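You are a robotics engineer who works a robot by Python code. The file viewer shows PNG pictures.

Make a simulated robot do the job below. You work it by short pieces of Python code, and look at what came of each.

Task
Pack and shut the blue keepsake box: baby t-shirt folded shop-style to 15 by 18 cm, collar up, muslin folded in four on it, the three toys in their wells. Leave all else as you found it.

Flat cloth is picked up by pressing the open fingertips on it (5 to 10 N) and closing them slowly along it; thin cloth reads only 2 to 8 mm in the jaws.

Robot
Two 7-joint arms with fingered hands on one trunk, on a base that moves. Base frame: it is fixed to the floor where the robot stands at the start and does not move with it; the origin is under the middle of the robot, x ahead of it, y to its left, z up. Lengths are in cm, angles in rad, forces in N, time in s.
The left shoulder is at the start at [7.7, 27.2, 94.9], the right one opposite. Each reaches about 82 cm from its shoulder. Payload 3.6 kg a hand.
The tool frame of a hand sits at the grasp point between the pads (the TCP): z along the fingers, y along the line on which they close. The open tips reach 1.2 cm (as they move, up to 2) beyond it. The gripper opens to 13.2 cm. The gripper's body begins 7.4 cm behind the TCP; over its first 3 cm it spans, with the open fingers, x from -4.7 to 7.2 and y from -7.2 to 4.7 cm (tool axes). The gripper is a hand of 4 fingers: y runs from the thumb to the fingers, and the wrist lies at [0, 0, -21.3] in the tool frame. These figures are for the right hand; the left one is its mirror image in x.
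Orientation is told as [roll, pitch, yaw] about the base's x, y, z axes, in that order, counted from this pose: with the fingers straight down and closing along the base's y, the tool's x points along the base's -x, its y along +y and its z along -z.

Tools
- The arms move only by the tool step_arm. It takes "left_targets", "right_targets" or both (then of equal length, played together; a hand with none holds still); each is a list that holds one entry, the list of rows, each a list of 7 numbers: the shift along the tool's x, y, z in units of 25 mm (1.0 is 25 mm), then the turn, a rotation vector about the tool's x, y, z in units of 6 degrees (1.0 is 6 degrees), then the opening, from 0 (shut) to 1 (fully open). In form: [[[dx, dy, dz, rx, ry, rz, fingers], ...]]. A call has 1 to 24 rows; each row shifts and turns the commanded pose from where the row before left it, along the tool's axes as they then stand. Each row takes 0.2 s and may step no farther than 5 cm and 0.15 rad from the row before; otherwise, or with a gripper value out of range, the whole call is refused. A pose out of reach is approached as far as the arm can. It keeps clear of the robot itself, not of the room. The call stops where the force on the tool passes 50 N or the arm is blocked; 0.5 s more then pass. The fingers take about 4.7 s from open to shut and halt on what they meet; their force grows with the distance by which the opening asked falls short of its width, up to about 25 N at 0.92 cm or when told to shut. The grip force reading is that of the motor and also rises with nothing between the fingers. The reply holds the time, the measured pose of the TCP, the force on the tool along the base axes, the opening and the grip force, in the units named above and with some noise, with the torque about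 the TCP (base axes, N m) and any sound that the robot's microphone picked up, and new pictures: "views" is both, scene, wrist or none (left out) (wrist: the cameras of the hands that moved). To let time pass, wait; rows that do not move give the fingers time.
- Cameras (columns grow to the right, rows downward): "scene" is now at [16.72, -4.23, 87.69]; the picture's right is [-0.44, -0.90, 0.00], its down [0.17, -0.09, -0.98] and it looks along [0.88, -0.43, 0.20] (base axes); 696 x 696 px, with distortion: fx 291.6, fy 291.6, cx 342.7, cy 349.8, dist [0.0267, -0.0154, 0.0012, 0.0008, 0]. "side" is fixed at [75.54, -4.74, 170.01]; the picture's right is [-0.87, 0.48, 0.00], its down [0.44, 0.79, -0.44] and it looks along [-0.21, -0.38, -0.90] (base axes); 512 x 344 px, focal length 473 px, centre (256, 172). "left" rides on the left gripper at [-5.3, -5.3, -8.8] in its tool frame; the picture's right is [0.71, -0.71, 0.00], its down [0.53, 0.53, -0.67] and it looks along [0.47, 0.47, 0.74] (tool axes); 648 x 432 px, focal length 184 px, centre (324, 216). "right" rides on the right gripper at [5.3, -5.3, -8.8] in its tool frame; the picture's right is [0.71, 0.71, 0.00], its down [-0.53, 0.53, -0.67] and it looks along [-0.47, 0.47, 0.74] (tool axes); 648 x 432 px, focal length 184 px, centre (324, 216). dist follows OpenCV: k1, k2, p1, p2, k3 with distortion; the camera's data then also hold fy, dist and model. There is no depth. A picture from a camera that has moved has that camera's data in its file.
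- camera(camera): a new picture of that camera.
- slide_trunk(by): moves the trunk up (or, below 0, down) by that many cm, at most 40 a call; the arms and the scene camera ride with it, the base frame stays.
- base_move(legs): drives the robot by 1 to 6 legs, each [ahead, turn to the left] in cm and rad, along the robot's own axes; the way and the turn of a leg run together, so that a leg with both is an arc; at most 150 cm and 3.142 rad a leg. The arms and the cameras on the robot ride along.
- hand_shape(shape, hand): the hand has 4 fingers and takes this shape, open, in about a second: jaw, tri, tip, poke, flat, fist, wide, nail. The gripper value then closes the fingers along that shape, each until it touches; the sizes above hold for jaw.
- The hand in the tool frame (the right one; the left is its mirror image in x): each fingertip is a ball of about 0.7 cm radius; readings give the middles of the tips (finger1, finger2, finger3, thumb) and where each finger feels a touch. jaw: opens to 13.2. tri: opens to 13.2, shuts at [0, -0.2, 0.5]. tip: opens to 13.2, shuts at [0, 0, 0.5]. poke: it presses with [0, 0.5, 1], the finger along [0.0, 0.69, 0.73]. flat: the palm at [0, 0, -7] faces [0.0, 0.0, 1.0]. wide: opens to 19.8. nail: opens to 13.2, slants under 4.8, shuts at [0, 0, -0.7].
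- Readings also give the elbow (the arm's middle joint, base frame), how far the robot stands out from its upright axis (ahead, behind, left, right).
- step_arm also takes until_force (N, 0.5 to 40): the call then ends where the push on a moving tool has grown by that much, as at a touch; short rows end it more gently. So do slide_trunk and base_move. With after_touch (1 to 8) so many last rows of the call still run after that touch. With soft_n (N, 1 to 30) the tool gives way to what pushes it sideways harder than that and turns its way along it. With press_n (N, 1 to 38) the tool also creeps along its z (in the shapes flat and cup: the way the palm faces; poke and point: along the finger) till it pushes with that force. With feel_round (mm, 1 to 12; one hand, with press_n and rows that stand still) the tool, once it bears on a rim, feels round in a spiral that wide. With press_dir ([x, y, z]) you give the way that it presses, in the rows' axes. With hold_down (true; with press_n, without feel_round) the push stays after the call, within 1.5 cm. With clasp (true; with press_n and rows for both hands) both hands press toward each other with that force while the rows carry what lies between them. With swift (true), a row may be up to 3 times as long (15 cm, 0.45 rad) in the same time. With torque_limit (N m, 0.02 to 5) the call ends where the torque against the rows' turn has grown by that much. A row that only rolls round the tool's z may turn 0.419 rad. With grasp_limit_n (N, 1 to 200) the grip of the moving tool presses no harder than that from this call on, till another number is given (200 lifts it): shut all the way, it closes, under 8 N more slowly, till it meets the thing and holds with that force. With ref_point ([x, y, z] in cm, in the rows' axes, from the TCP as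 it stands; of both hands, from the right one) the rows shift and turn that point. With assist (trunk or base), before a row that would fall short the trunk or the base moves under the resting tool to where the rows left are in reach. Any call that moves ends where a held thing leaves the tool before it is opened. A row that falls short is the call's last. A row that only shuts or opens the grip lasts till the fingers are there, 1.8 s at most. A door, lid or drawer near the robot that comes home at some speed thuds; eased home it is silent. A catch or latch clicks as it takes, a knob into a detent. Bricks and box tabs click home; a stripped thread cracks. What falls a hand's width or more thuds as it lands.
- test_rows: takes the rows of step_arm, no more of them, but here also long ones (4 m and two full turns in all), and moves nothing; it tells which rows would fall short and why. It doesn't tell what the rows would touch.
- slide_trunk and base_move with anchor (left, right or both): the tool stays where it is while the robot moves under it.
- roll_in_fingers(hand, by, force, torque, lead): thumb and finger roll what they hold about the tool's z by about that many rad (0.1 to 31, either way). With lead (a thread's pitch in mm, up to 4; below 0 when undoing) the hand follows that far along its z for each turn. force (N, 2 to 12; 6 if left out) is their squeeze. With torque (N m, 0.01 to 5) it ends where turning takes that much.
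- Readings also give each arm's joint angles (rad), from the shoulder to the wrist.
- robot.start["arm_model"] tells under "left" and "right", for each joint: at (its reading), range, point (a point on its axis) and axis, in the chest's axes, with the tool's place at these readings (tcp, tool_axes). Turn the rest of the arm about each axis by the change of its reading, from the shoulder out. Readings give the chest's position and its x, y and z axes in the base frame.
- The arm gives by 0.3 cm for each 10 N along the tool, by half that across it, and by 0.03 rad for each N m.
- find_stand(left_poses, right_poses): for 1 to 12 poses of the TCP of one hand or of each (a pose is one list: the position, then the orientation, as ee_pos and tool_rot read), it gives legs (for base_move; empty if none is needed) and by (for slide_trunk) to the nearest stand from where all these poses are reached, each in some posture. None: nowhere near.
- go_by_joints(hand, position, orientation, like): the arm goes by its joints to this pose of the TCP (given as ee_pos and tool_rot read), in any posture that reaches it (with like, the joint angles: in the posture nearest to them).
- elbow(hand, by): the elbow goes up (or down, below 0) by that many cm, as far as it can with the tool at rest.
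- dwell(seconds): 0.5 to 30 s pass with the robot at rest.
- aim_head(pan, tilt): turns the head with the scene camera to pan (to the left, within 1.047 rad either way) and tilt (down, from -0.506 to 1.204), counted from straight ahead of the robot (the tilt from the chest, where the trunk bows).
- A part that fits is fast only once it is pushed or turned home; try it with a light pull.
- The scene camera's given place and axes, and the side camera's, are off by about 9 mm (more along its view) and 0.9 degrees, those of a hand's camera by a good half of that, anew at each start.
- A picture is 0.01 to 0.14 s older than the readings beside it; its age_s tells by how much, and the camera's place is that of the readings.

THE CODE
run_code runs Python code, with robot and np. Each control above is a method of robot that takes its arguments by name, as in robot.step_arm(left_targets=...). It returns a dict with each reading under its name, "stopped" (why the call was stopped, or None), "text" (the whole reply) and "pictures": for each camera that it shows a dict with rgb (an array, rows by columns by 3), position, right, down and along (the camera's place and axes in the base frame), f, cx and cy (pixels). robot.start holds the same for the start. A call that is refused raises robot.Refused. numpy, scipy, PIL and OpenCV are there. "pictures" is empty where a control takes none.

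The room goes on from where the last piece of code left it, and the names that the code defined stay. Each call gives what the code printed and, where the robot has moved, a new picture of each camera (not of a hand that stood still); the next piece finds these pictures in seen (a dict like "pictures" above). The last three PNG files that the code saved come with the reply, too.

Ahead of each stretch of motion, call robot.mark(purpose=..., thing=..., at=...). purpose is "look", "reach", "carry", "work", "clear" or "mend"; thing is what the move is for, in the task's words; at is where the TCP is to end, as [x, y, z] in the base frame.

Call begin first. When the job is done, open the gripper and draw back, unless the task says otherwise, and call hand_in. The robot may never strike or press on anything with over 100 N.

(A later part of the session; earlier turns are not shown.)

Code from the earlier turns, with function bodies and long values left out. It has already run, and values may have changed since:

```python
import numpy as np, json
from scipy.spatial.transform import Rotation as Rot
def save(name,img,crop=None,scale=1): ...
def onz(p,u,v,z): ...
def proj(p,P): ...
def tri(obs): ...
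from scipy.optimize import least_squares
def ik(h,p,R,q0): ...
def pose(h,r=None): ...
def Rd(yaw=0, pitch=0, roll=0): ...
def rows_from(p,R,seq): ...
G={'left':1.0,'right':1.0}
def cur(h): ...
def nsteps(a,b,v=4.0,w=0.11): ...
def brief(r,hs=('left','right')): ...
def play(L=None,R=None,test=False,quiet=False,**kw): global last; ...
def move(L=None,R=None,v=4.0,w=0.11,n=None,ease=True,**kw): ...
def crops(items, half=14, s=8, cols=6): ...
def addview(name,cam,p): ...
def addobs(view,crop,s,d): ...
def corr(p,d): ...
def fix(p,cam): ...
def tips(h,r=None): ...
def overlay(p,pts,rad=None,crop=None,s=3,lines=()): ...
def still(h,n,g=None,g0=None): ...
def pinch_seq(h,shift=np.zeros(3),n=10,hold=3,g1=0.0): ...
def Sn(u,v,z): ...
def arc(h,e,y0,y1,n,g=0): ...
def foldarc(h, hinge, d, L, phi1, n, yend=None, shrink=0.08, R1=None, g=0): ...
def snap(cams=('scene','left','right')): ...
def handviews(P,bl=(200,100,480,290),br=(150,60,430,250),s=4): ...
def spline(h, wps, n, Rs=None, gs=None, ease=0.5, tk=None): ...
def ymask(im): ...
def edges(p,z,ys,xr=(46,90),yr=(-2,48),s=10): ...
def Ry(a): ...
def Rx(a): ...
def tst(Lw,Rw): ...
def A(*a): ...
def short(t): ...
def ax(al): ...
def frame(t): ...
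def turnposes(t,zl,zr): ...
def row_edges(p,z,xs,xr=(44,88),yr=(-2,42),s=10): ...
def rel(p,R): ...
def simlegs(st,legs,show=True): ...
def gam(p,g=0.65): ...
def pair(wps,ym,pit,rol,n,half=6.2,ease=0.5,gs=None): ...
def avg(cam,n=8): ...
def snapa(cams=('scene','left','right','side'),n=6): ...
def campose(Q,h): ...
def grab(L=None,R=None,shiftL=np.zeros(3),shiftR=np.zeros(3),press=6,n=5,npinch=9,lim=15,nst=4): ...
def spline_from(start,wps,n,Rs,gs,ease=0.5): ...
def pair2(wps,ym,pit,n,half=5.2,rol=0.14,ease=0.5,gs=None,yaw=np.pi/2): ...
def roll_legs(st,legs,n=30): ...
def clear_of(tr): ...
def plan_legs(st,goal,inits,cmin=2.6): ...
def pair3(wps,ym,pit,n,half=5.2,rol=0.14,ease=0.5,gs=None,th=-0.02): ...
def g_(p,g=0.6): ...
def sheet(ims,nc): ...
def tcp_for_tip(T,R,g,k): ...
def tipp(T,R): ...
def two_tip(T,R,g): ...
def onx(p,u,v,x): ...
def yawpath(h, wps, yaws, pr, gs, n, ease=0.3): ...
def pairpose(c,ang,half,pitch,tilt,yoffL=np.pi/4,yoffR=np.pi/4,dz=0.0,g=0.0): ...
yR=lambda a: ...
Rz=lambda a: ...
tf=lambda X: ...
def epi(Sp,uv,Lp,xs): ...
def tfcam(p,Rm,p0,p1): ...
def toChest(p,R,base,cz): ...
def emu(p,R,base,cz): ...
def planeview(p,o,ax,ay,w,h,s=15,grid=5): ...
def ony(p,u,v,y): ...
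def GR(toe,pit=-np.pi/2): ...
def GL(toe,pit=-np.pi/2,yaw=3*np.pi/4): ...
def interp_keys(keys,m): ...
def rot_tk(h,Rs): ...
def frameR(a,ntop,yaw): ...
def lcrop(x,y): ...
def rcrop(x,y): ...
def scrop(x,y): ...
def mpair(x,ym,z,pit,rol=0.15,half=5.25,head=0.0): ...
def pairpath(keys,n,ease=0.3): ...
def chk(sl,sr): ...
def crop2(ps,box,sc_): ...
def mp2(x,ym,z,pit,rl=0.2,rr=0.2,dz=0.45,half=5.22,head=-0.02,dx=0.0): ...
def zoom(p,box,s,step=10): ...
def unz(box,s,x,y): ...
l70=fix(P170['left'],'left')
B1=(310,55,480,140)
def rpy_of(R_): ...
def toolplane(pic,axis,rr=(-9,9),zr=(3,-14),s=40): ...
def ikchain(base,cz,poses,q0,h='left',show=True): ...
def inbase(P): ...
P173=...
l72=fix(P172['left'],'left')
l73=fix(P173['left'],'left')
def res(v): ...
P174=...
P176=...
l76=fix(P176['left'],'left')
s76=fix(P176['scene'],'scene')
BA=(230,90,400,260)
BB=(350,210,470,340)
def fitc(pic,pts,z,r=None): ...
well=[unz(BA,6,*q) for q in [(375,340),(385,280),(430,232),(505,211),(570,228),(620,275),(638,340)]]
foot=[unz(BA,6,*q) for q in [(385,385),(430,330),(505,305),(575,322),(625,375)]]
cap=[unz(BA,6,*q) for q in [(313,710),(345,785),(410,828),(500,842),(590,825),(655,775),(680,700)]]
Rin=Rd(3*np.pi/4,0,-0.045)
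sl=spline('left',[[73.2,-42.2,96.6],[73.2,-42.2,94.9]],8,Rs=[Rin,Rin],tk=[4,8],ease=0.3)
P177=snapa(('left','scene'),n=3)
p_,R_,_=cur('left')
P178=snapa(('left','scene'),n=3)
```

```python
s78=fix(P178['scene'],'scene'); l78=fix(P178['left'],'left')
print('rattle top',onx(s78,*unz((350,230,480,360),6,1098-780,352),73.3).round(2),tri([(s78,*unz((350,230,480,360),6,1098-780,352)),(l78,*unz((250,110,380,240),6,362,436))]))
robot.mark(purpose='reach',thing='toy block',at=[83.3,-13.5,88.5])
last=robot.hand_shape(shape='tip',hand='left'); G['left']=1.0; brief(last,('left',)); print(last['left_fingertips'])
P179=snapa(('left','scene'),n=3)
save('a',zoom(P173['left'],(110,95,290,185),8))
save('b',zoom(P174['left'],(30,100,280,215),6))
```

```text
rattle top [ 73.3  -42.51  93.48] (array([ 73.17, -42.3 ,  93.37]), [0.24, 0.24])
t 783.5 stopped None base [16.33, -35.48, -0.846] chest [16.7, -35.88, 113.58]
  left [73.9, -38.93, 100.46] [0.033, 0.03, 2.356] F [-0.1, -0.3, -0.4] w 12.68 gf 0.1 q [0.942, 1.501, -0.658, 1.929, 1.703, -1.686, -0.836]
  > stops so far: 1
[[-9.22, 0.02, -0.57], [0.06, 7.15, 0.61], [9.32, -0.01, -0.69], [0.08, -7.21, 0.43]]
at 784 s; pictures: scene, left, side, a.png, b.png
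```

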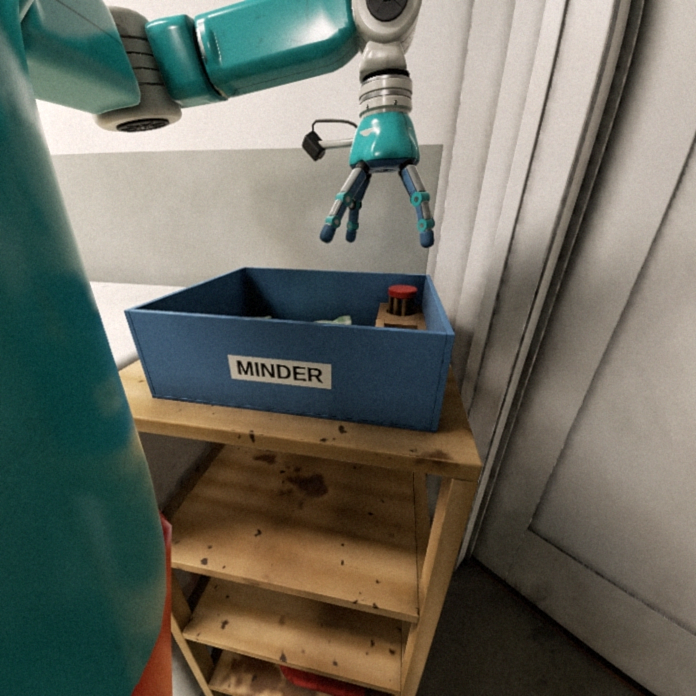

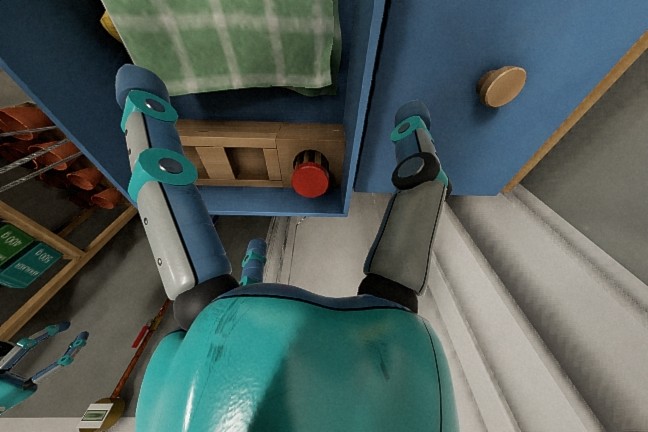

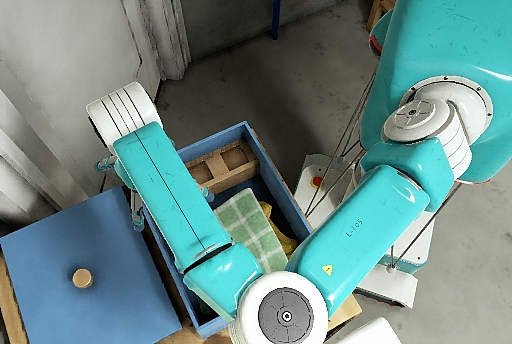

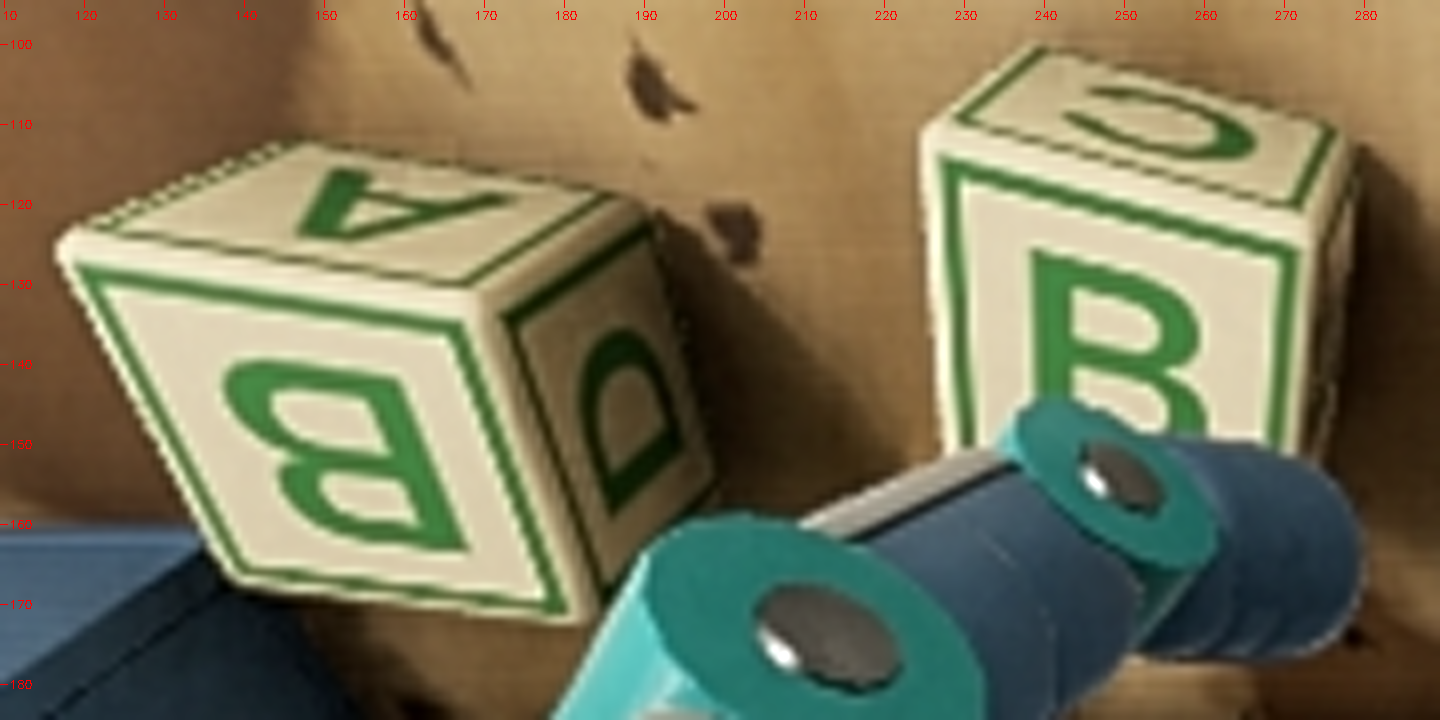

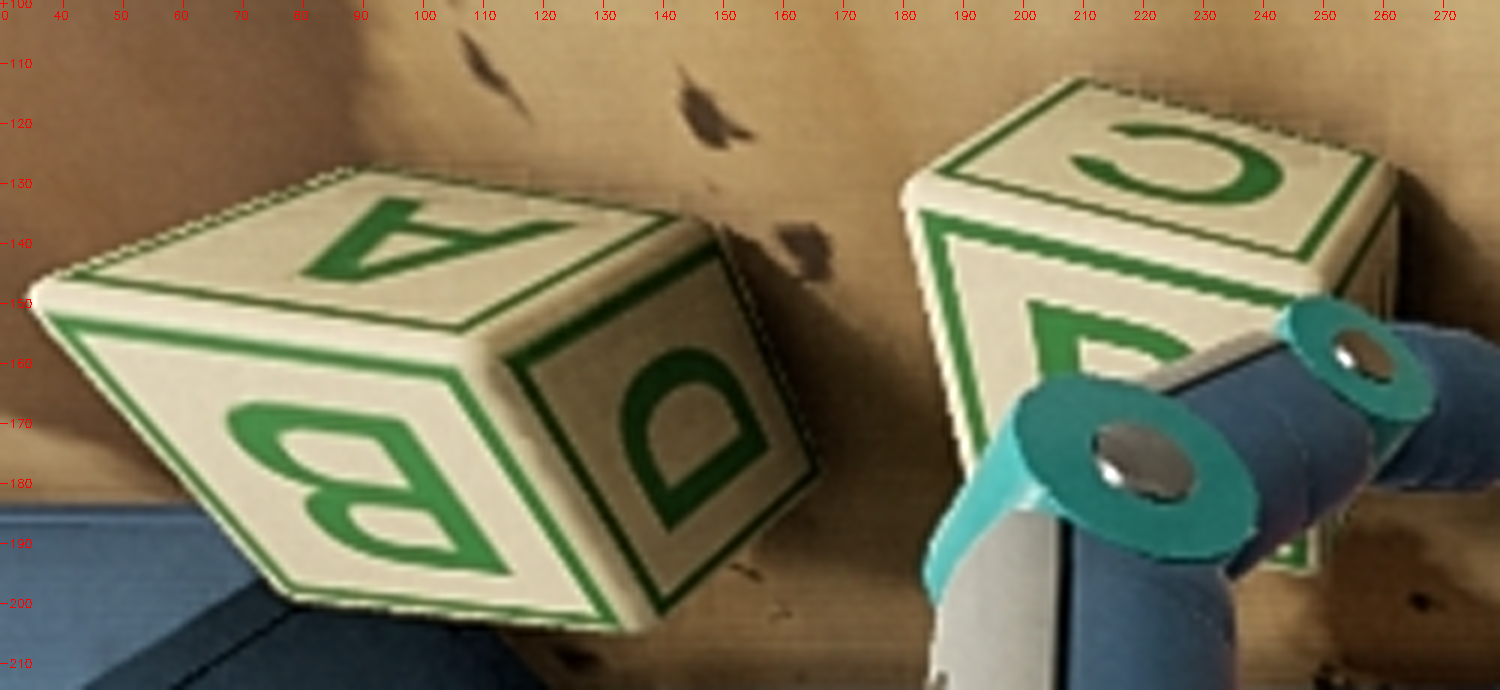

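```python
l74=fix(P174['left'],'left')
BA=(110,95,290,185); BB=(30,100,280,215); BC=(230,70,380,230)
# frame corner: (face axis, face sign, sx, sy, sz)
def fc(face,s1,s2,a,f):
    if face=='T': return np.array([s1*f,s2*f,a/2])
    if face=='+y': return np.array([s1*f,a/2,s2*f])
    if face=='-y': return np.array([s1*f,-a/2,s2*f])
    if face=='+x': return np.array([a/2,s1*f,s2*f])
    if face=='-x': return np.array([-a/2,s1*f,s2*f])
o1=[(l73,unz(BA,8,*q),k) for q,k in [((72,265),('T',-1,1)),((462,325),('T',1,1)),((570,618),('T',1,-1)),((237,575),('T',-1,-1)),((90,229),('+y',-1,1)),((468,288),('+y',1,1)),((288,141),('+y',-1,-1)),((618,195),('+y',1,-1)),((500,315),('+x',1,1)),((652,218),('+x',1,-1))]]
o1+=[(l74,unz(BB,6,*q),k) for q,k in [((42,313),('T',-1,1)),((455,368),('T',1,1)),((620,625),('T',1,-1)),((292,592),('T',-1,-1)),((60,277),('+y',-1,1)),((463,331),('+y',1,1)),((352,168),('+y',-1,-1)),((683,215),('+y',1,-1)),((502,357),('+x',1,1)),((662,615),('+x',-1,1)),((718,240),('+x',1,-1)),((818,468),('+x',-1,-1))]]
o1+=[(l70,unz(B1,8,*q),k) for q,k in [((152,252),('T',-1,1)),((368,290),('T',1,1)),((311,523),('T',1,-1)),((112,494),('T',-1,-1))]]
o2=[(l73,unz(BA,8,*q),k) for q,k in [((938,154),('T',-1,1)),((1298,250),('T',1,1)),((955,122),('+y',-1,1)),((1300,212),('+y',1,1)),((1038,47),('+y',-1,-1)),((1338,128),('+y',1,-1))]]
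o2+=[(l74,unz(BB,6,*q),k) for q,k in [((920,209),('T',-1,1)),((937,175),('+y',-1,1)),((1306,263),('+y',1,1)),((1083,78),('+y',-1,-1)),((1376,156),('+y',1,-1)),((1308,568),('T',1,-1))]]
o2+=[(l72,unz(BC,6,*q),k) for q,k in [((145,120),('T',-1,1)),((324,172),('T',1,1)),((305,349),('T',1,-1)),((140,302),('T',-1,-1))]]
o2+=[(l70,unz(B1,8,*q),k) for q,k in [((730,153),('T',-1,1)),((913,212),('T',1,1)),((787,452),('T',1,-1)),((618,400),('T',-1,-1))]]
def fitcube(ob,x0):
    def rs(v):
        o=[]
        for pic,uv,k in ob:
            o+=list(proj(pic,v[:3]+Rz(v[3])@fc(*k,v[4],v[5]))[0]-uv)
        return o
    s_=least_squares(rs,x0); print(s_.x.round(3),np.std(s_.fun).round(2)); return s_.x
C1=fitcube(o1,[83.3,-13.5,86.7,-0.16,3.85,1.7]); C2=fitcube(o2,[92,-12.6,86.7,-0.21,3.85,1.7])
Rb1=Rd(np.pi/2+C1[3],0,0)
sl=spline('left',[[78,-25,101],[82.8,-14.5,97],[83.3,-13.5,93],[83.3,-13.5,88.4]],22,Rs=[Rd(2.0,0,0),Rd(np.pi/2-0.1,0,0),Rb1,Rb1],gs=[0.8,0.5,0.45,0.42],tk=[7,14,18,22],ease=0.3)
print(short(tst(sl,None)))
```

```text
[ 83.33 -13.69  87.02  -0.18   4.     1.74] 1.09
[ 92.08 -12.84  86.83  -0.26   3.89   1.75] 1.13
every row is in reach
at 784 s; pictures: scene, side
```

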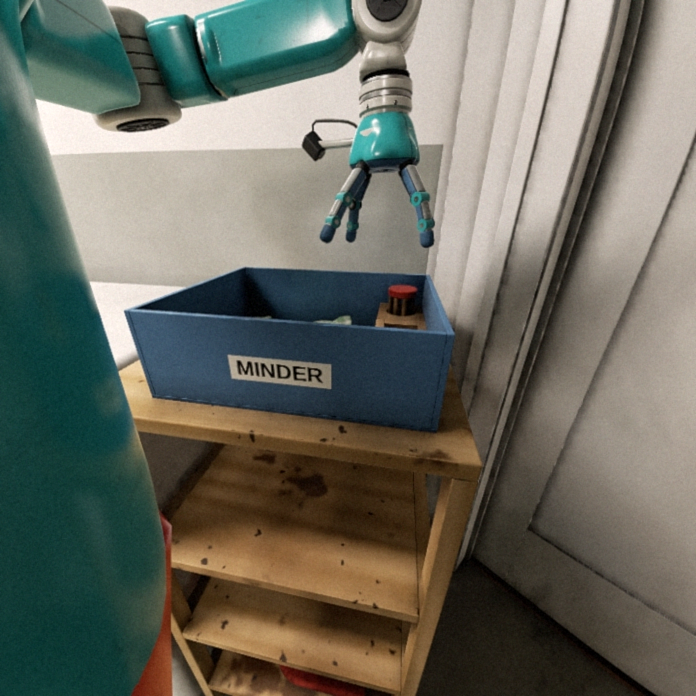

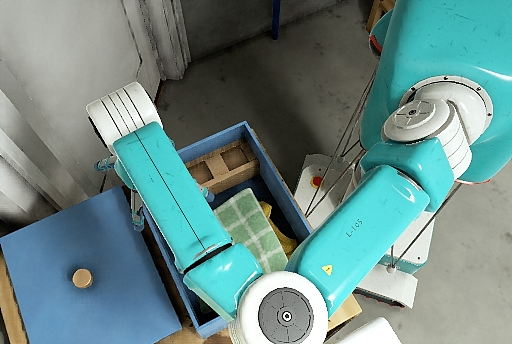

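```python
Rb1=Rd(np.pi/2-0.18,0,0)
sl=spline('left',[[78,-26,101],[82.8,-14.8,97.3],[83.33,-13.69,92.0]],17,Rs=[Rd(2.0,0,0),Rd(np.pi/2-0.1,0,0),Rb1],gs=[0.75,0.45,0.42],tk=[6,13,17],ease=0.3)
play(sl,None)
P180=snapa(('left',),n=4)
save('a',zoom(P180['left'],(220,100,420,270),6))
print(last['left_fingertips'])
```

```text
t 787.4 stopped None base [16.33, -35.48, -0.846] chest [16.69, -35.87, 113.58]
  left [83.24, -13.71, 91.94] [0.001, 0.003, 1.398] F [-0.2, 0.0, -0.1] w 5.44 gf 0.0 q [0.527, 2.061, -1.047, 1.705, 2.037, -1.049, -2.677]
  > left joints allow a turn about the tool's z of: [0.349, -6.109]
  > stops so far: 1
[[-9.59, -0.02, -0.95], [-0.01, 3.5, 0.43], [9.69, 0.04, -0.98], [0.03, -3.4, 0.57]]
at 787 s; pictures: scene, left, side, a.png
```

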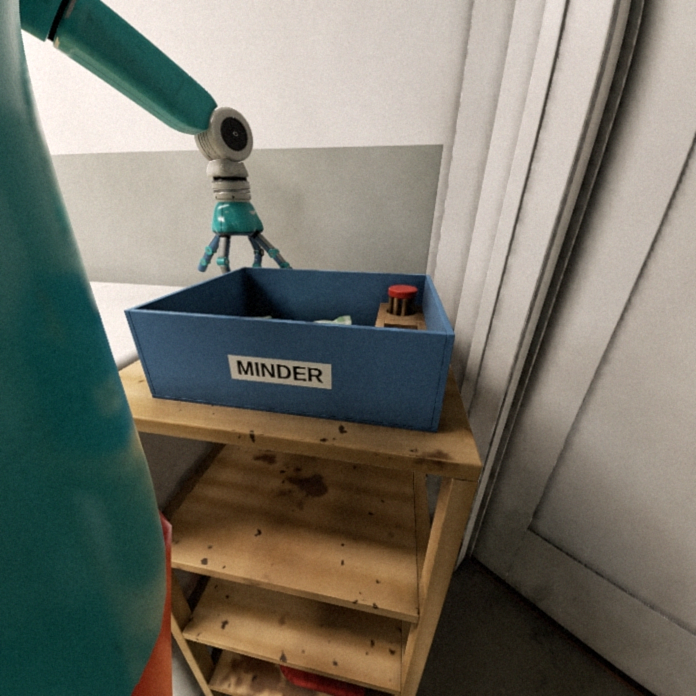

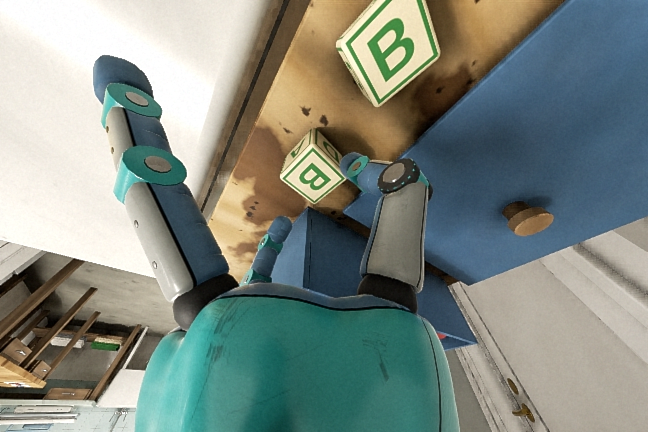

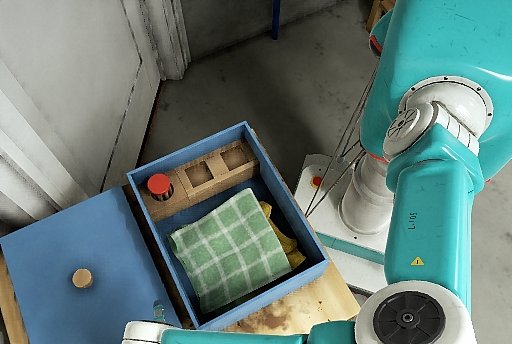

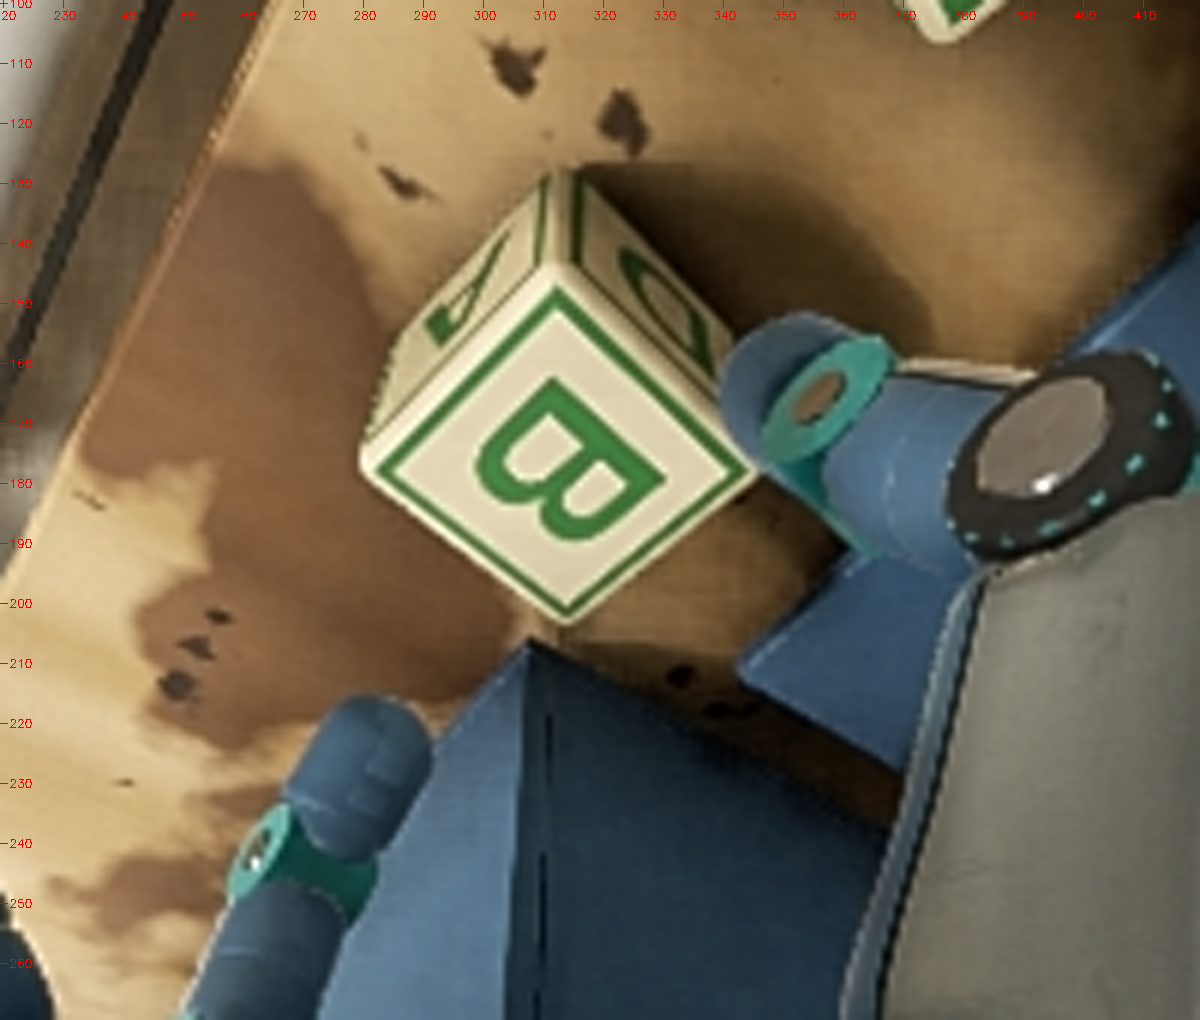

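```python
l80=fix(P180['left'],'left'); BA=(220,100,420,270)
ob=[(l80,unz(BA,6,*q),k) for q,k in [((556,285),('T',1,1)),((373,471),('T',-1,1)),((566,617),('T',-1,-1)),((752,470),('T',1,-1)),((543,263),('+y',1,1)),((550,171),('+y',1,-1)),((570,262),('+x',1,1)),((574,167),('+x',1,-1))]]
def fitpose(ob,x0,a=3.9,f=1.745,full=False):
    def rs(v):
        Rm=Rot.from_rotvec([v[4],v[5],0]).as_matrix()@Rz(v[3]) if full else Rz(v[3])
        return np.concatenate([proj(pic,v[:3]+Rm@fc(*k,a,f))[0]-uv for pic,uv,k in ob])
    s_=least_squares(rs,list(x0)+([0,0] if full else [])); print(np.array2string(s_.x,precision=3),np.std(s_.fun).round(2)); return s_.x
c_=fitpose(ob,[83.3,-13.7,86.7,-0.18]); c_=fitpose(ob,[83.3,-13.7,86.7,-0.18],f=1.70)
print(np.array([onz(l80,*o[1],88.7) for o in ob[:4]]).round(2), np.array([onz(l80,*o[1],88.7) for o in ob[:4]]).mean(0))
C1=fitcube(o1+ob,[83.3,-13.5,86.7,-0.16,3.85,1.7])
```

```text
[ 83.416 -13.433  87.022  -0.17 ] 0.39
[ 83.523 -13.374  87.247  -0.17 ] 0.42
[[ 85.33 -12.09  88.7 ]
 [ 81.8  -11.46  88.7 ]
 [ 81.21 -14.94  88.7 ]
 [ 84.75 -15.59  88.7 ]] [ 83.27 -13.52  88.7 ]
[ 83.43 -13.61  87.08  -0.17   3.96   1.74] 1.37
at 787 s; pictures: none, as the robot has not moved
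```

```python
Rb1=Rd(np.pi/2-0.17,0,0); pg=np.array([83.37,-13.5,88.6])
sl=spline('left',[pg+[0,0,1.2],pg,pg+[0,0,0.0001],pg],10,Rs=[Rb1]*4,gs=[0.40,0.37,0.28,0.0],tk=[3,6,7.5,10],ease=0.0)
sl=sl+[(pg,Rb1,0.0)]*2
play(sl,None,grasp_limit_n=10); print(last['left_fingertips'])
P181=snapa(('left',),n=4)
save('a',zoom(P181['left'],(220,100,420,270),6))
```

```text
t 790.8 stopped None base [16.33, -35.48, -0.846] chest [16.7, -35.87, 113.58]
  left [83.45, -13.46, 88.67] [-0.004, -0.007, 1.398] F [0.0, -0.2, -0.2] w 3.76 gf 10.0 q [0.496, 2.004, -1.072, 1.695, 1.983, -0.984, -2.651]
  > left_mean force: [-0.11, -0.17, -0.13]
  > left_touch: [-, [-0.02, 1.96, 0.47], -, [0.03, -2.02, 0.4]]
  > right_mean force: [0.69, 0.08, -0.95]
  > left joints allow a turn about the tool's z of: [0.349, -5.585]
  > stops so far: 1
[[-8.03, 0.02, 0.25], [-0.04, 2.43, 0.5], [7.81, 0.01, 0.39], [-0.01, -2.46, 0.5]]
at 791 s; pictures: scene, left, side, a.png
```

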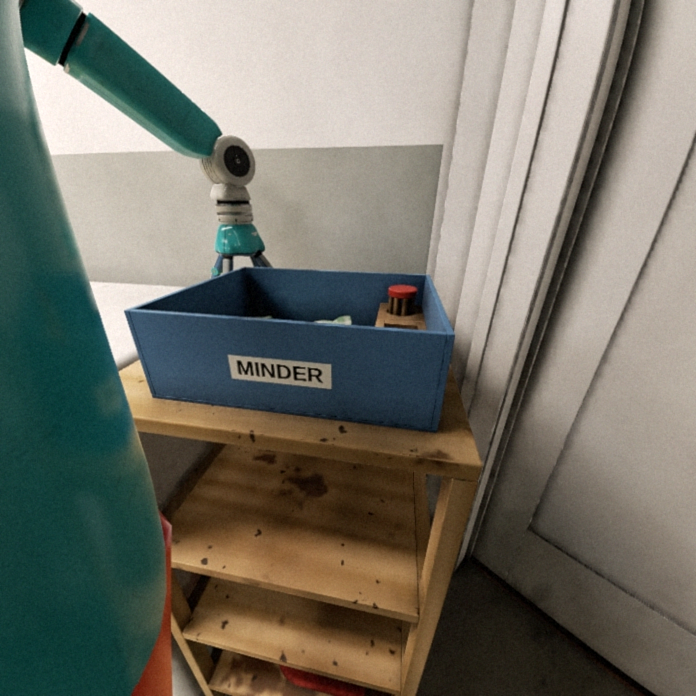

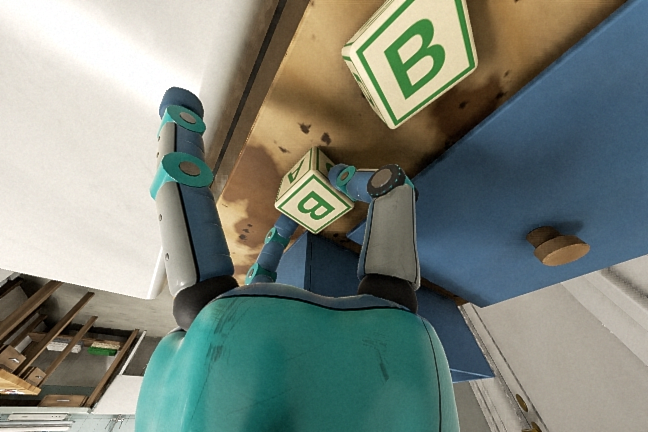

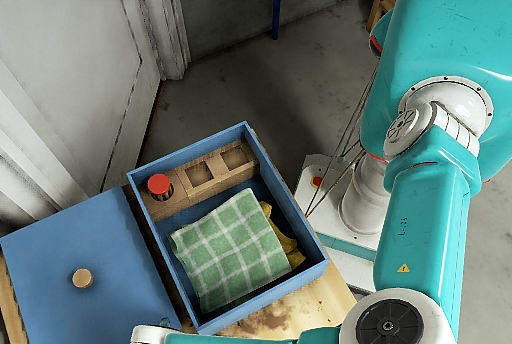

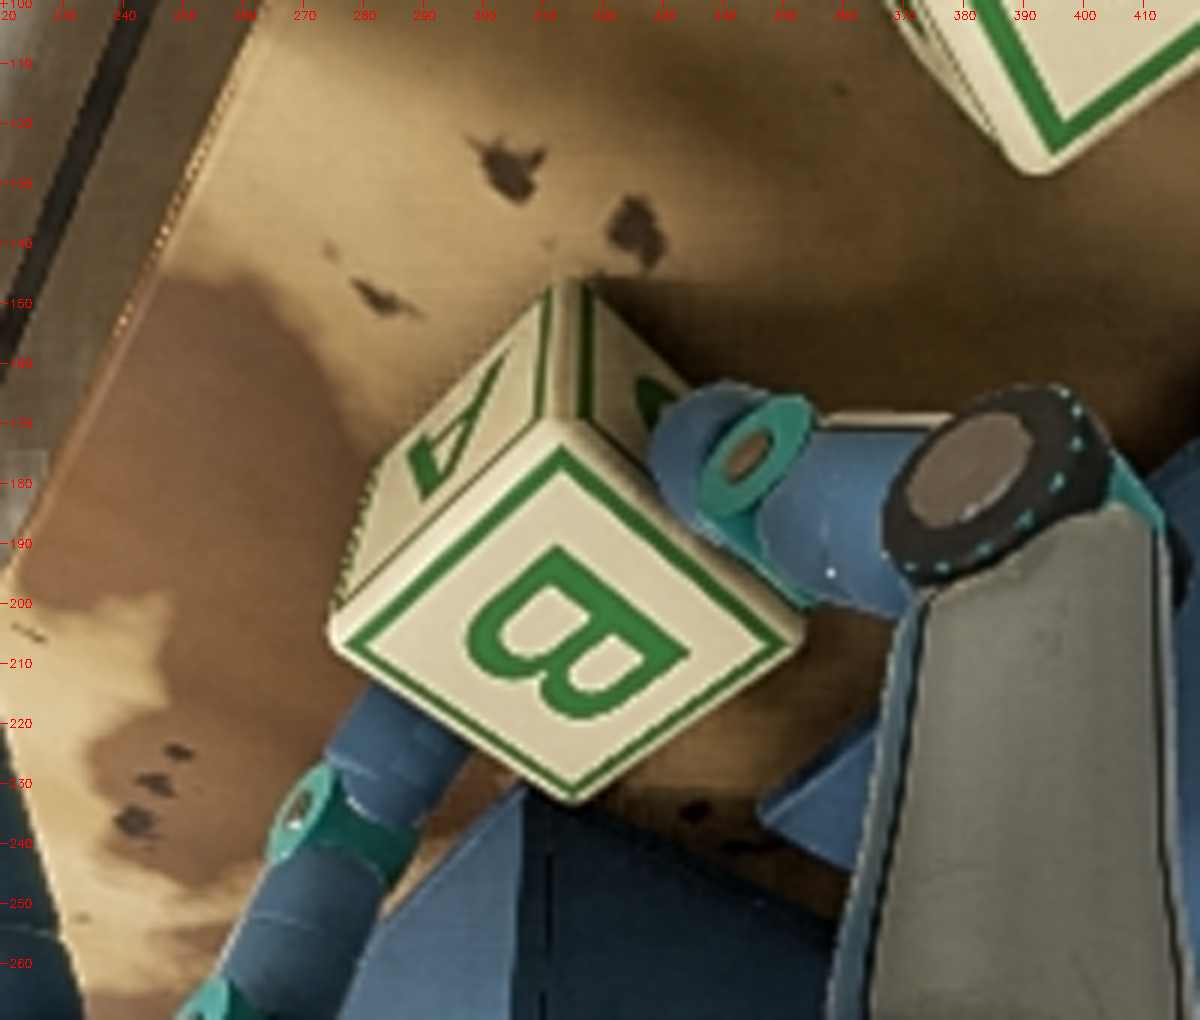

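```python
G['left']=0.0
Rn=Rz(-0.02)@Rd(np.pi/2,0.3,0)
sl=spline('left',[[83.3,-13.6,93.0],[80.5,-17.5,100.0],[70,-30,101.5],[60.6,-40.6,100.5],[59.35,-41.85,95.8]],24,Rs=[Rb1,Rd(np.pi/2-0.13,0.03,0),Rd(np.pi/2-0.07,0.15,0),Rz(-0.02)@Rd(np.pi/2,0.28,0),Rn],tk=[3.5,8,13.5,19,24],ease=0.3)
rw=np.array(rows_from(*pose('left'),sl)); print((np.linalg.norm(rw[:,:3],axis=1)*2.5).round(1))
print(np.array([s_[0] for s_ in sl]).round(1)[3:12].tolist())
t_=short(tst(sl,None)); print(t_)
if 'every row' in t_:
    robot.mark(purpose='carry',thing='toy block',at=[59.4,-41.85,93.4])
    play(sl,None); print(last['left_elbow'],last['left_fingertips'])
    P182=snapa(('left','scene','side'),n=4)
    save('a',zoom(P182['left'],(230,100,410,260),7))
    save('b',zoom(P182['side'],(170,90,290,200),8))
```

```text
[0.8 0.9 1.1 1.2 1.5 2.  2.3 2.2 2.  3.  3.7 4.  3.8 3.4 3.7 3.5 2.8 1.7 0.8 0.8 0.9 1.  1.  0.9]
[[83.3, -13.6, 92.7], [83.2, -13.8, 94.2], [82.7, -14.4, 96.1], [82.0, -15.5, 98.0], [81.0, -16.8, 99.5], [79.9, -18.3, 100.2], [78.1, -20.5, 100.7], [75.7, -23.4, 101.1], [73.1, -26.4, 101.4]]
every row is in reach
t 796.0 stopped None base [16.33, -35.49, -0.846] chest [16.71, -35.89, 113.62]
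  left [59.3, -41.83, 95.97] [0.298, 0.007, 1.545] F [0.0, 0.0, -0.9] w 3.76 gf 10.5 q [0.918, 1.321, -0.719, 2.155, 1.866, -1.614, -1.292]
  > left_touch: [-, [0.07, 1.95, 0.44], -, [0.01, -2.04, 0.5]]
  > left joints allow a turn about the tool's z of: [1.745, -4.363]
  > stops so far: 1
[70.7, -13.61, 112.67] [[-7.88, 0.05, 0.27], [-0.04, 2.43, 0.5], [7.63, 0.04, 0.31], [-0.01, -2.46, 0.5]]
at 796 s; pictures: scene, left, side, a.png, b.png
```

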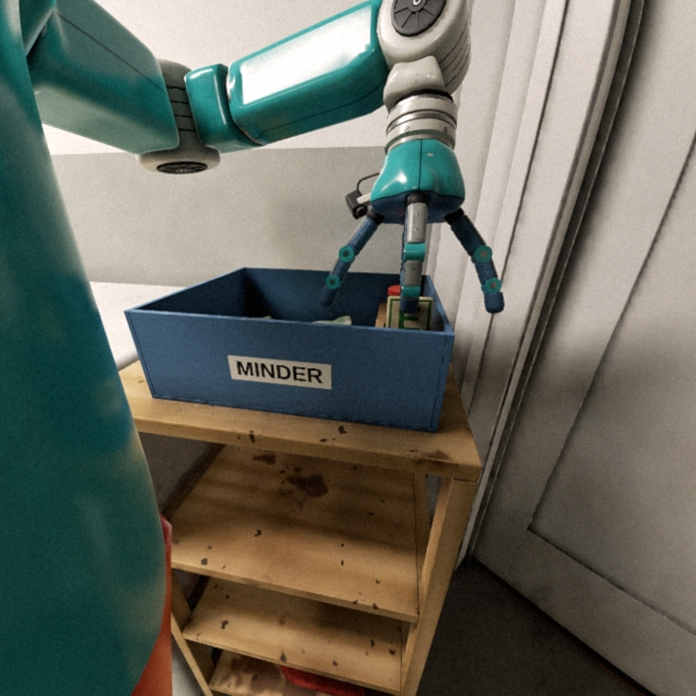

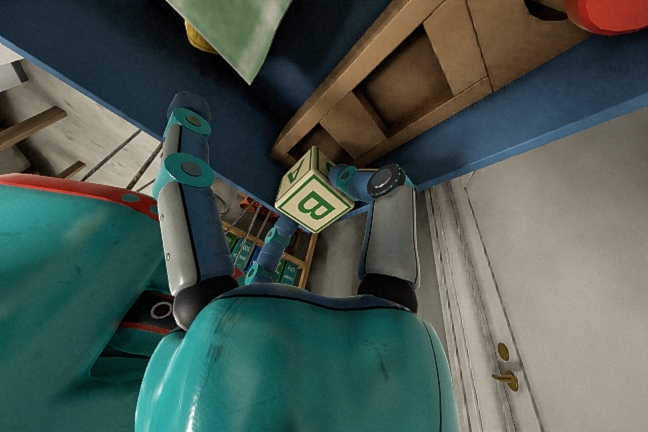

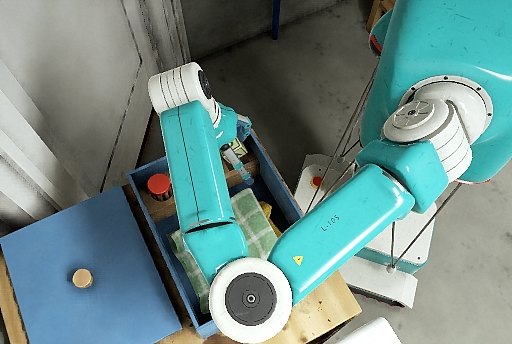

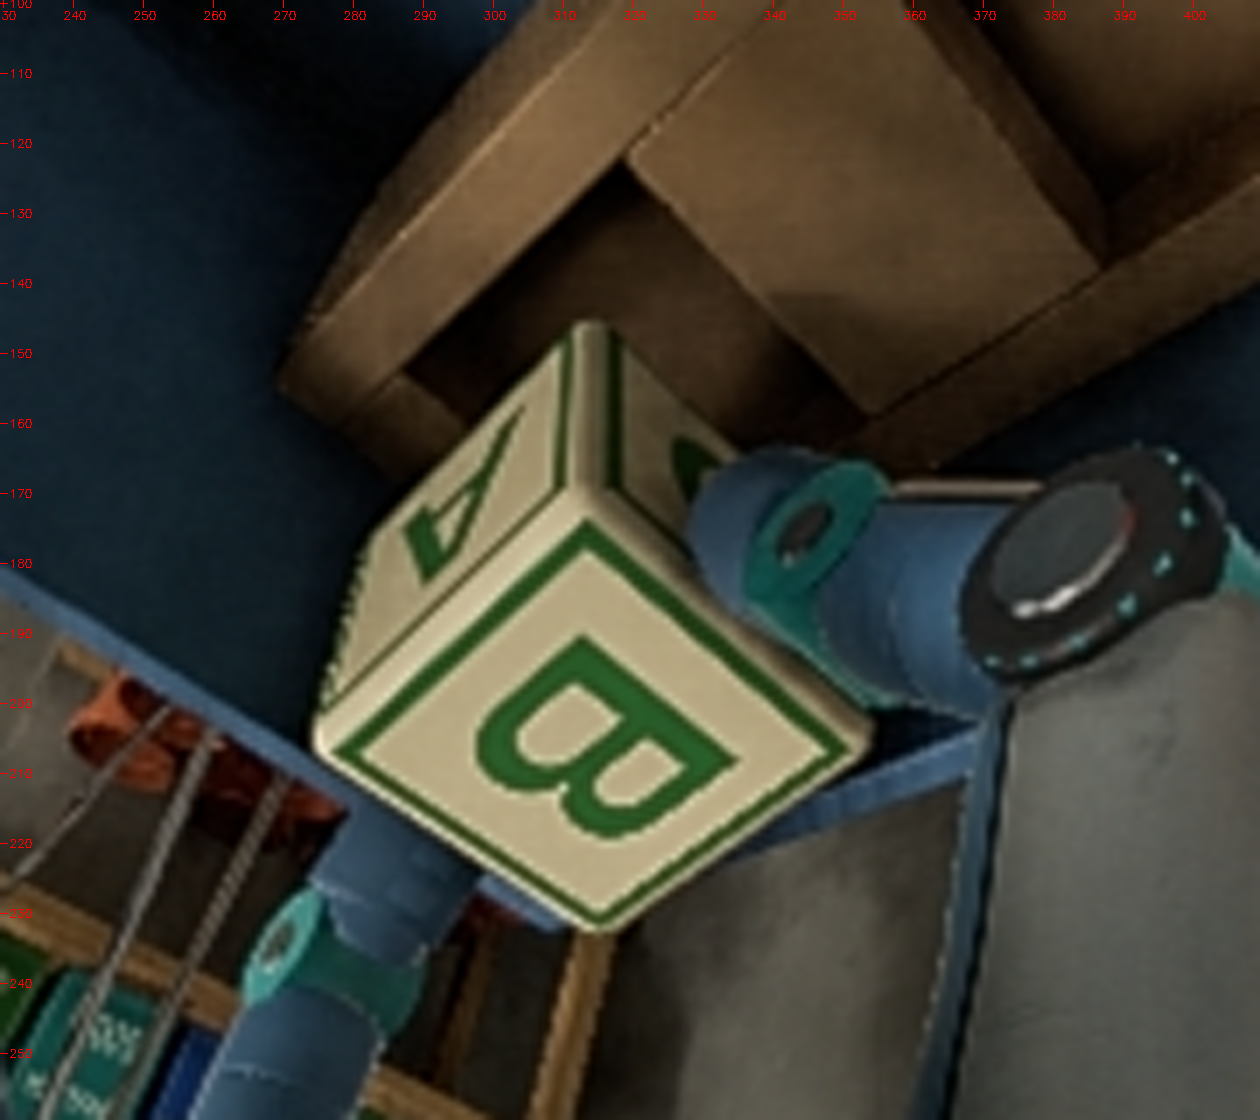

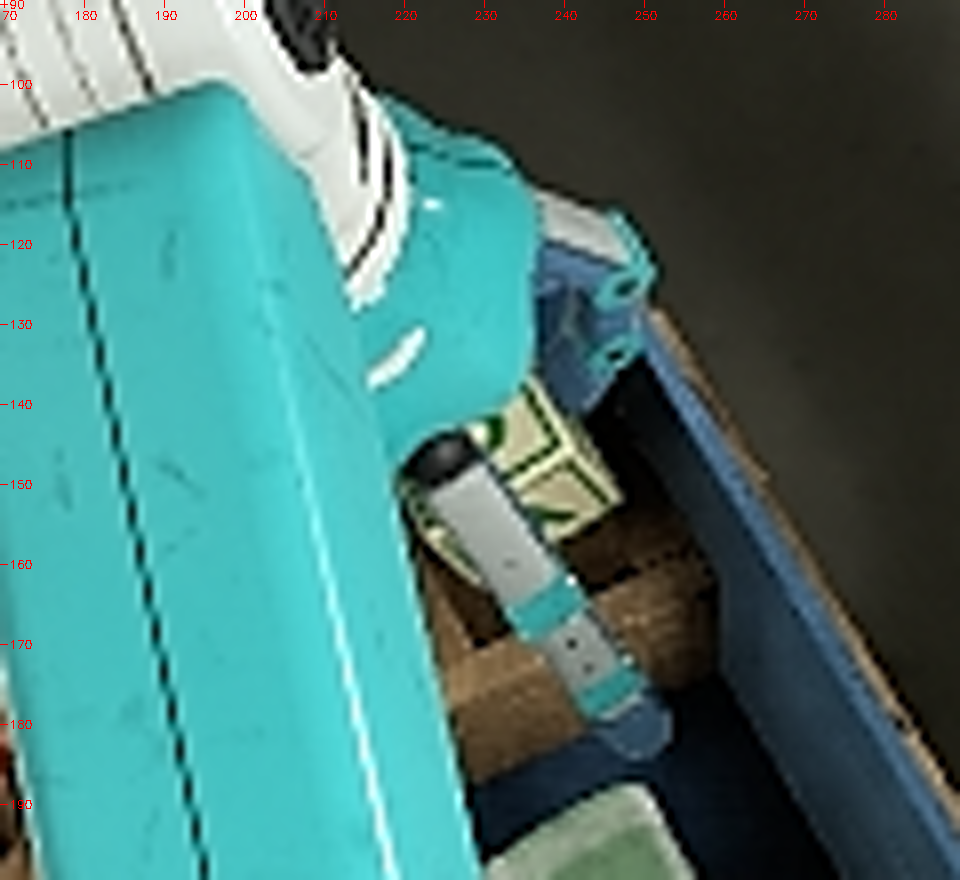

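```python
l82=fix(P182['left'],'left'); s82=fix(P182['scene'],'scene'); d82=fix(P182['side'],'side'); BA=(230,100,410,260)
p_,R_=pose('left')
ob=[(l82,unz(BA,7,*q),k) for q,k in [((586,517),('T',1,1)),((331,751),('T',-1,1)),((600,926),('T',-1,-1)),((854,749),('T',1,-1)),((566,490),('+y',1,1)),((576,332),('+y',1,-1)),((605,487),('+x',1,1)),((608,328),('+x',1,-1)),((318,712),('+y',-1,1))]]
def fitheld(ob,c0,R0_,a,f):
    def rs(v):
        Rm=Rot.from_rotvec(v[3:6]).as_matrix()@R0_
        return np.concatenate([proj(pic,v[:3]+Rm@fc(*k,a,f))[0]-uv for pic,uv,k in ob])
    s_=least_squares(rs,np.r_[c0,0,0,0]); return s_.x,np.std(s_.fun)
Rblk=Rz(-0.02)@Rot.from_euler('y',0.3).as_matrix()
for a,f in ((4.0,1.80),(4.0,1.76),(4.0,1.72),(3.9,1.72)):
    v,e_=fitheld(ob,[58.8,-41.8,94.3],Rblk,a,f); print(a,f,np.array2string(v,precision=3),round(e_,2),'tool',(R_.T@(v[:3]-p_)).round(2))
W=[(622,153),(868,417),(405,368),(1103,266)]
for z in (89.9,90.05,90.25):
    C=np.array([onz(l82,*unz(BA,7,*q),z) for q in W]); print(z,C[:,:2].round(2).tolist(),np.linalg.norm(C[1]-C[0]).round(2),np.linalg.norm(C[2]-C[0]).round(2),np.linalg.norm(C[3]-C[1]).round(2))
save('a',zoom(P182['left'],(330,0,530,160),6))
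save('b',zoom(P182['scene'],(365,270,465,340),10))
```

```text
4.0 1.8 [ 58.539 -42.037  94.022  -0.009   0.023  -0.015] 0.54 tool [0.21 0.15 2.09]
4.0 1.76 [ 58.671 -41.969  94.151  -0.008   0.025  -0.013] 0.44 tool [0.14 0.06 1.92]
4.0 1.72 [ 58.8   -41.903  94.278  -0.008   0.027  -0.011] 0.55 tool [ 0.07 -0.02  1.76]
3.9 1.72 [ 58.893 -41.85   94.37   -0.009   0.025  -0.013] 0.45 tool [ 0.02 -0.08  1.65]
89.9 [[60.48, -39.5], [60.36, -43.78], [56.12, -39.43], [63.58, -43.86]] 4.28 4.36 3.23
90.05 [[60.57, -39.48], [60.44, -43.71], [56.25, -39.4], [63.63, -43.79]] 4.23 4.32 3.19
90.25 [[60.68, -39.44], [60.56, -43.61], [56.43, -39.36], [63.7, -43.68]] 4.17 4.25 3.14
at 796 s; pictures: a.png, b.png
```

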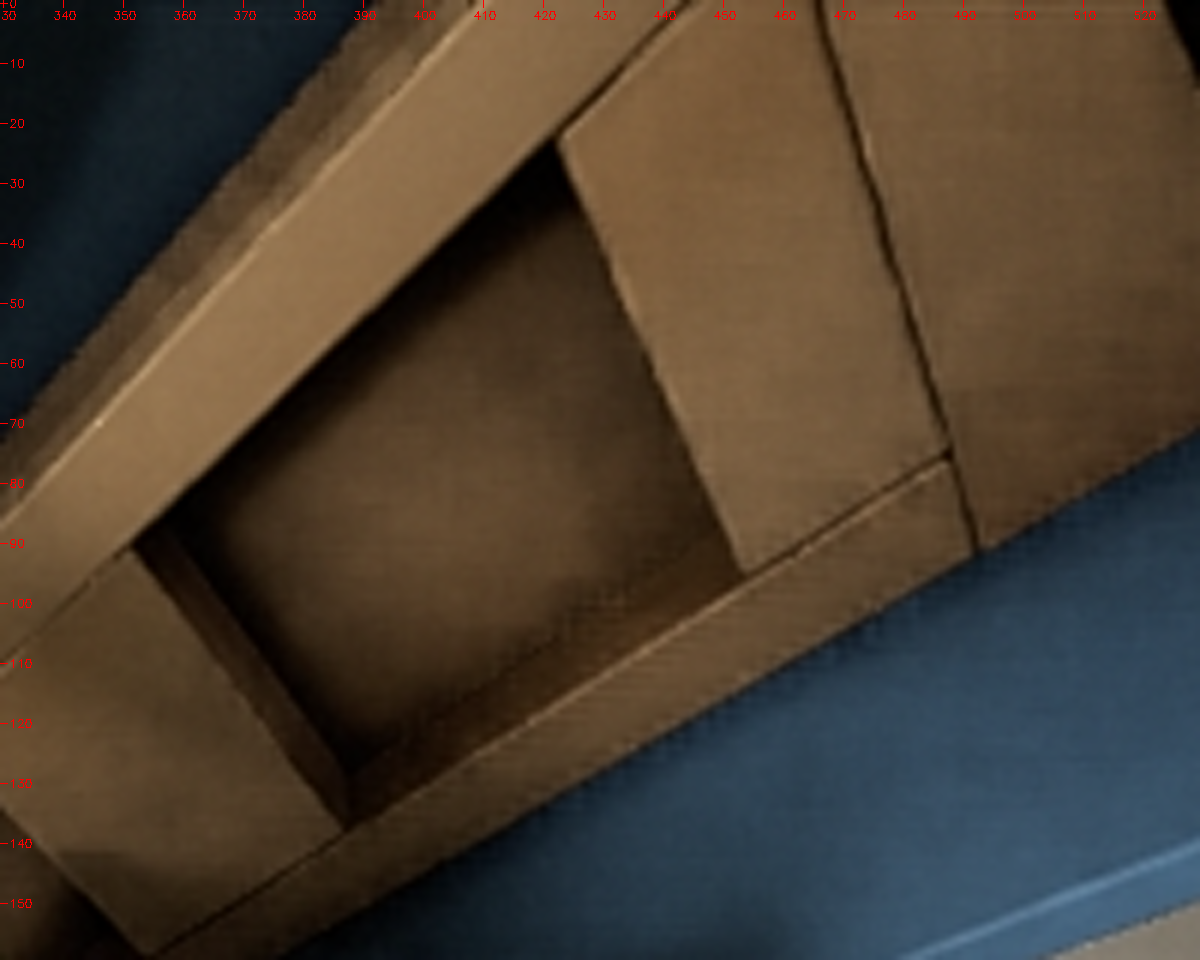

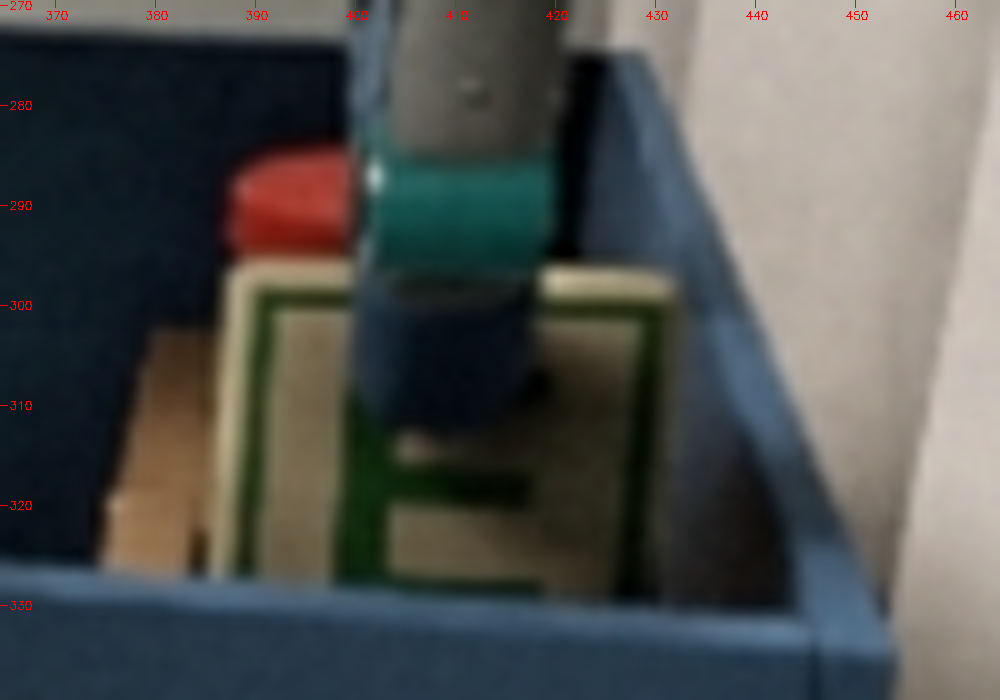

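```python
BB=(365,270,465,340); BC=(170,90,290,200)
a_=onx(s82,*unz(BB,10,226,290),57.4); b_=onx(s82,*unz(BB,10,682,300),57.4); print('block near-top edge',a_.round(2),b_.round(2),(a_[1]+b_[1])/2)
a_=onx(s82,*unz(BB,10,252,288),57.35); b_=onx(s82,*unz(BB,10,668,298),57.35); print('frame',a_.round(2),b_.round(2),(a_[1]+b_[1])/2)
BD=(350,210,470,340)
print('mid well far corners (scene)',onx(s76,*unz(BD,8,273,905),68.0).round(2),onx(s76,*unz(BD,8,538,915),68.0).round(2))
v,e_=fitheld(ob,[58.8,-41.8,94.3],Rblk,4.0,1.74); Rm=Rot.from_rotvec(v[3:6]).as_matrix()@Rblk
cn=v[:3]+Rm@np.array([-1.9,2,-1.9]); cf=v[:3]+Rm@np.array([1.9,2,-1.9]); print(cn.round(2),cf.round(2))
print('side: block bottom-left corners',onz(d82,*unz(BC,8,622,497),cn[2]).round(2),onz(d82,*unz(BC,8,478,585),cf[2]).round(2),'well far-left',onz(d82,*unz(BC,8,478,648),90.05).round(2))
BE=(330,0,530,160)
print('mid well',np.array([onz(l82,*unz(BE,6,*q),90.05) for q in [(556,137),(745,577),(345,828),(130,546)]]).round(2))
```

```text
block near-top edge [ 57.4  -40.41  96.4 ] [ 57.4  -44.32  96.51] -42.36892682518052
frame [ 57.35 -40.64  96.44] [ 57.35 -44.2   96.53] -42.41816152338902
mid well far corners (scene) [ 68.   -40.28  90.13] [ 68.   -44.49  90.23]
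[ 56.39 -39.87  93.01] [ 59.99 -40.    91.79]
side: block bottom-left corners [ 56.65 -40.81  93.01] [ 60.36 -40.95  91.79] well far-left [ 60.78 -40.29  90.05]
mid well [[ 68.05 -39.73  90.05]
 [ 67.94 -43.94  90.05]
 [ 63.63 -43.78  90.05]
 [ 63.69 -39.6   90.05]]
at 796 s; pictures: none, as the robot has not moved
```

```python
Rn=Rz(-0.02)@Rd(np.pi/2,0.29,0)
sl=spline('left',[[59.38,-41.5,94.9],[59.42,-41.5,93.55]],7,Rs=[Rn,Rn],tk=[3,7],ease=0.2)
play(sl,None,until_force=2.0)
P183=snapa(('left','side'),n=4)
save('a',zoom(P183['left'],(230,100,410,260),7))
save('b',zoom(P183['side'],(170,90,290,200),8))
```

```text
t 797.7 stopped None base [16.33, -35.48, -0.846] chest [16.71, -35.88, 113.62]
  left [59.48, -41.49, 93.55] [0.294, -0.003, 1.552] F [-0.2, -0.1, -0.7] w 3.76 gf 10.6 q [0.871, 1.314, -0.745, 2.157, 1.808, -1.585, -1.3]
  > left_touch: [-, [-0.01, 1.96, 0.49], -, [0.01, -1.99, 0.5]]
  > left joints allow a turn about the tool's z of: [1.745, -4.363]
  > stops so far: 1
at 798 s; pictures: scene, left, side, a.png, b.png
```

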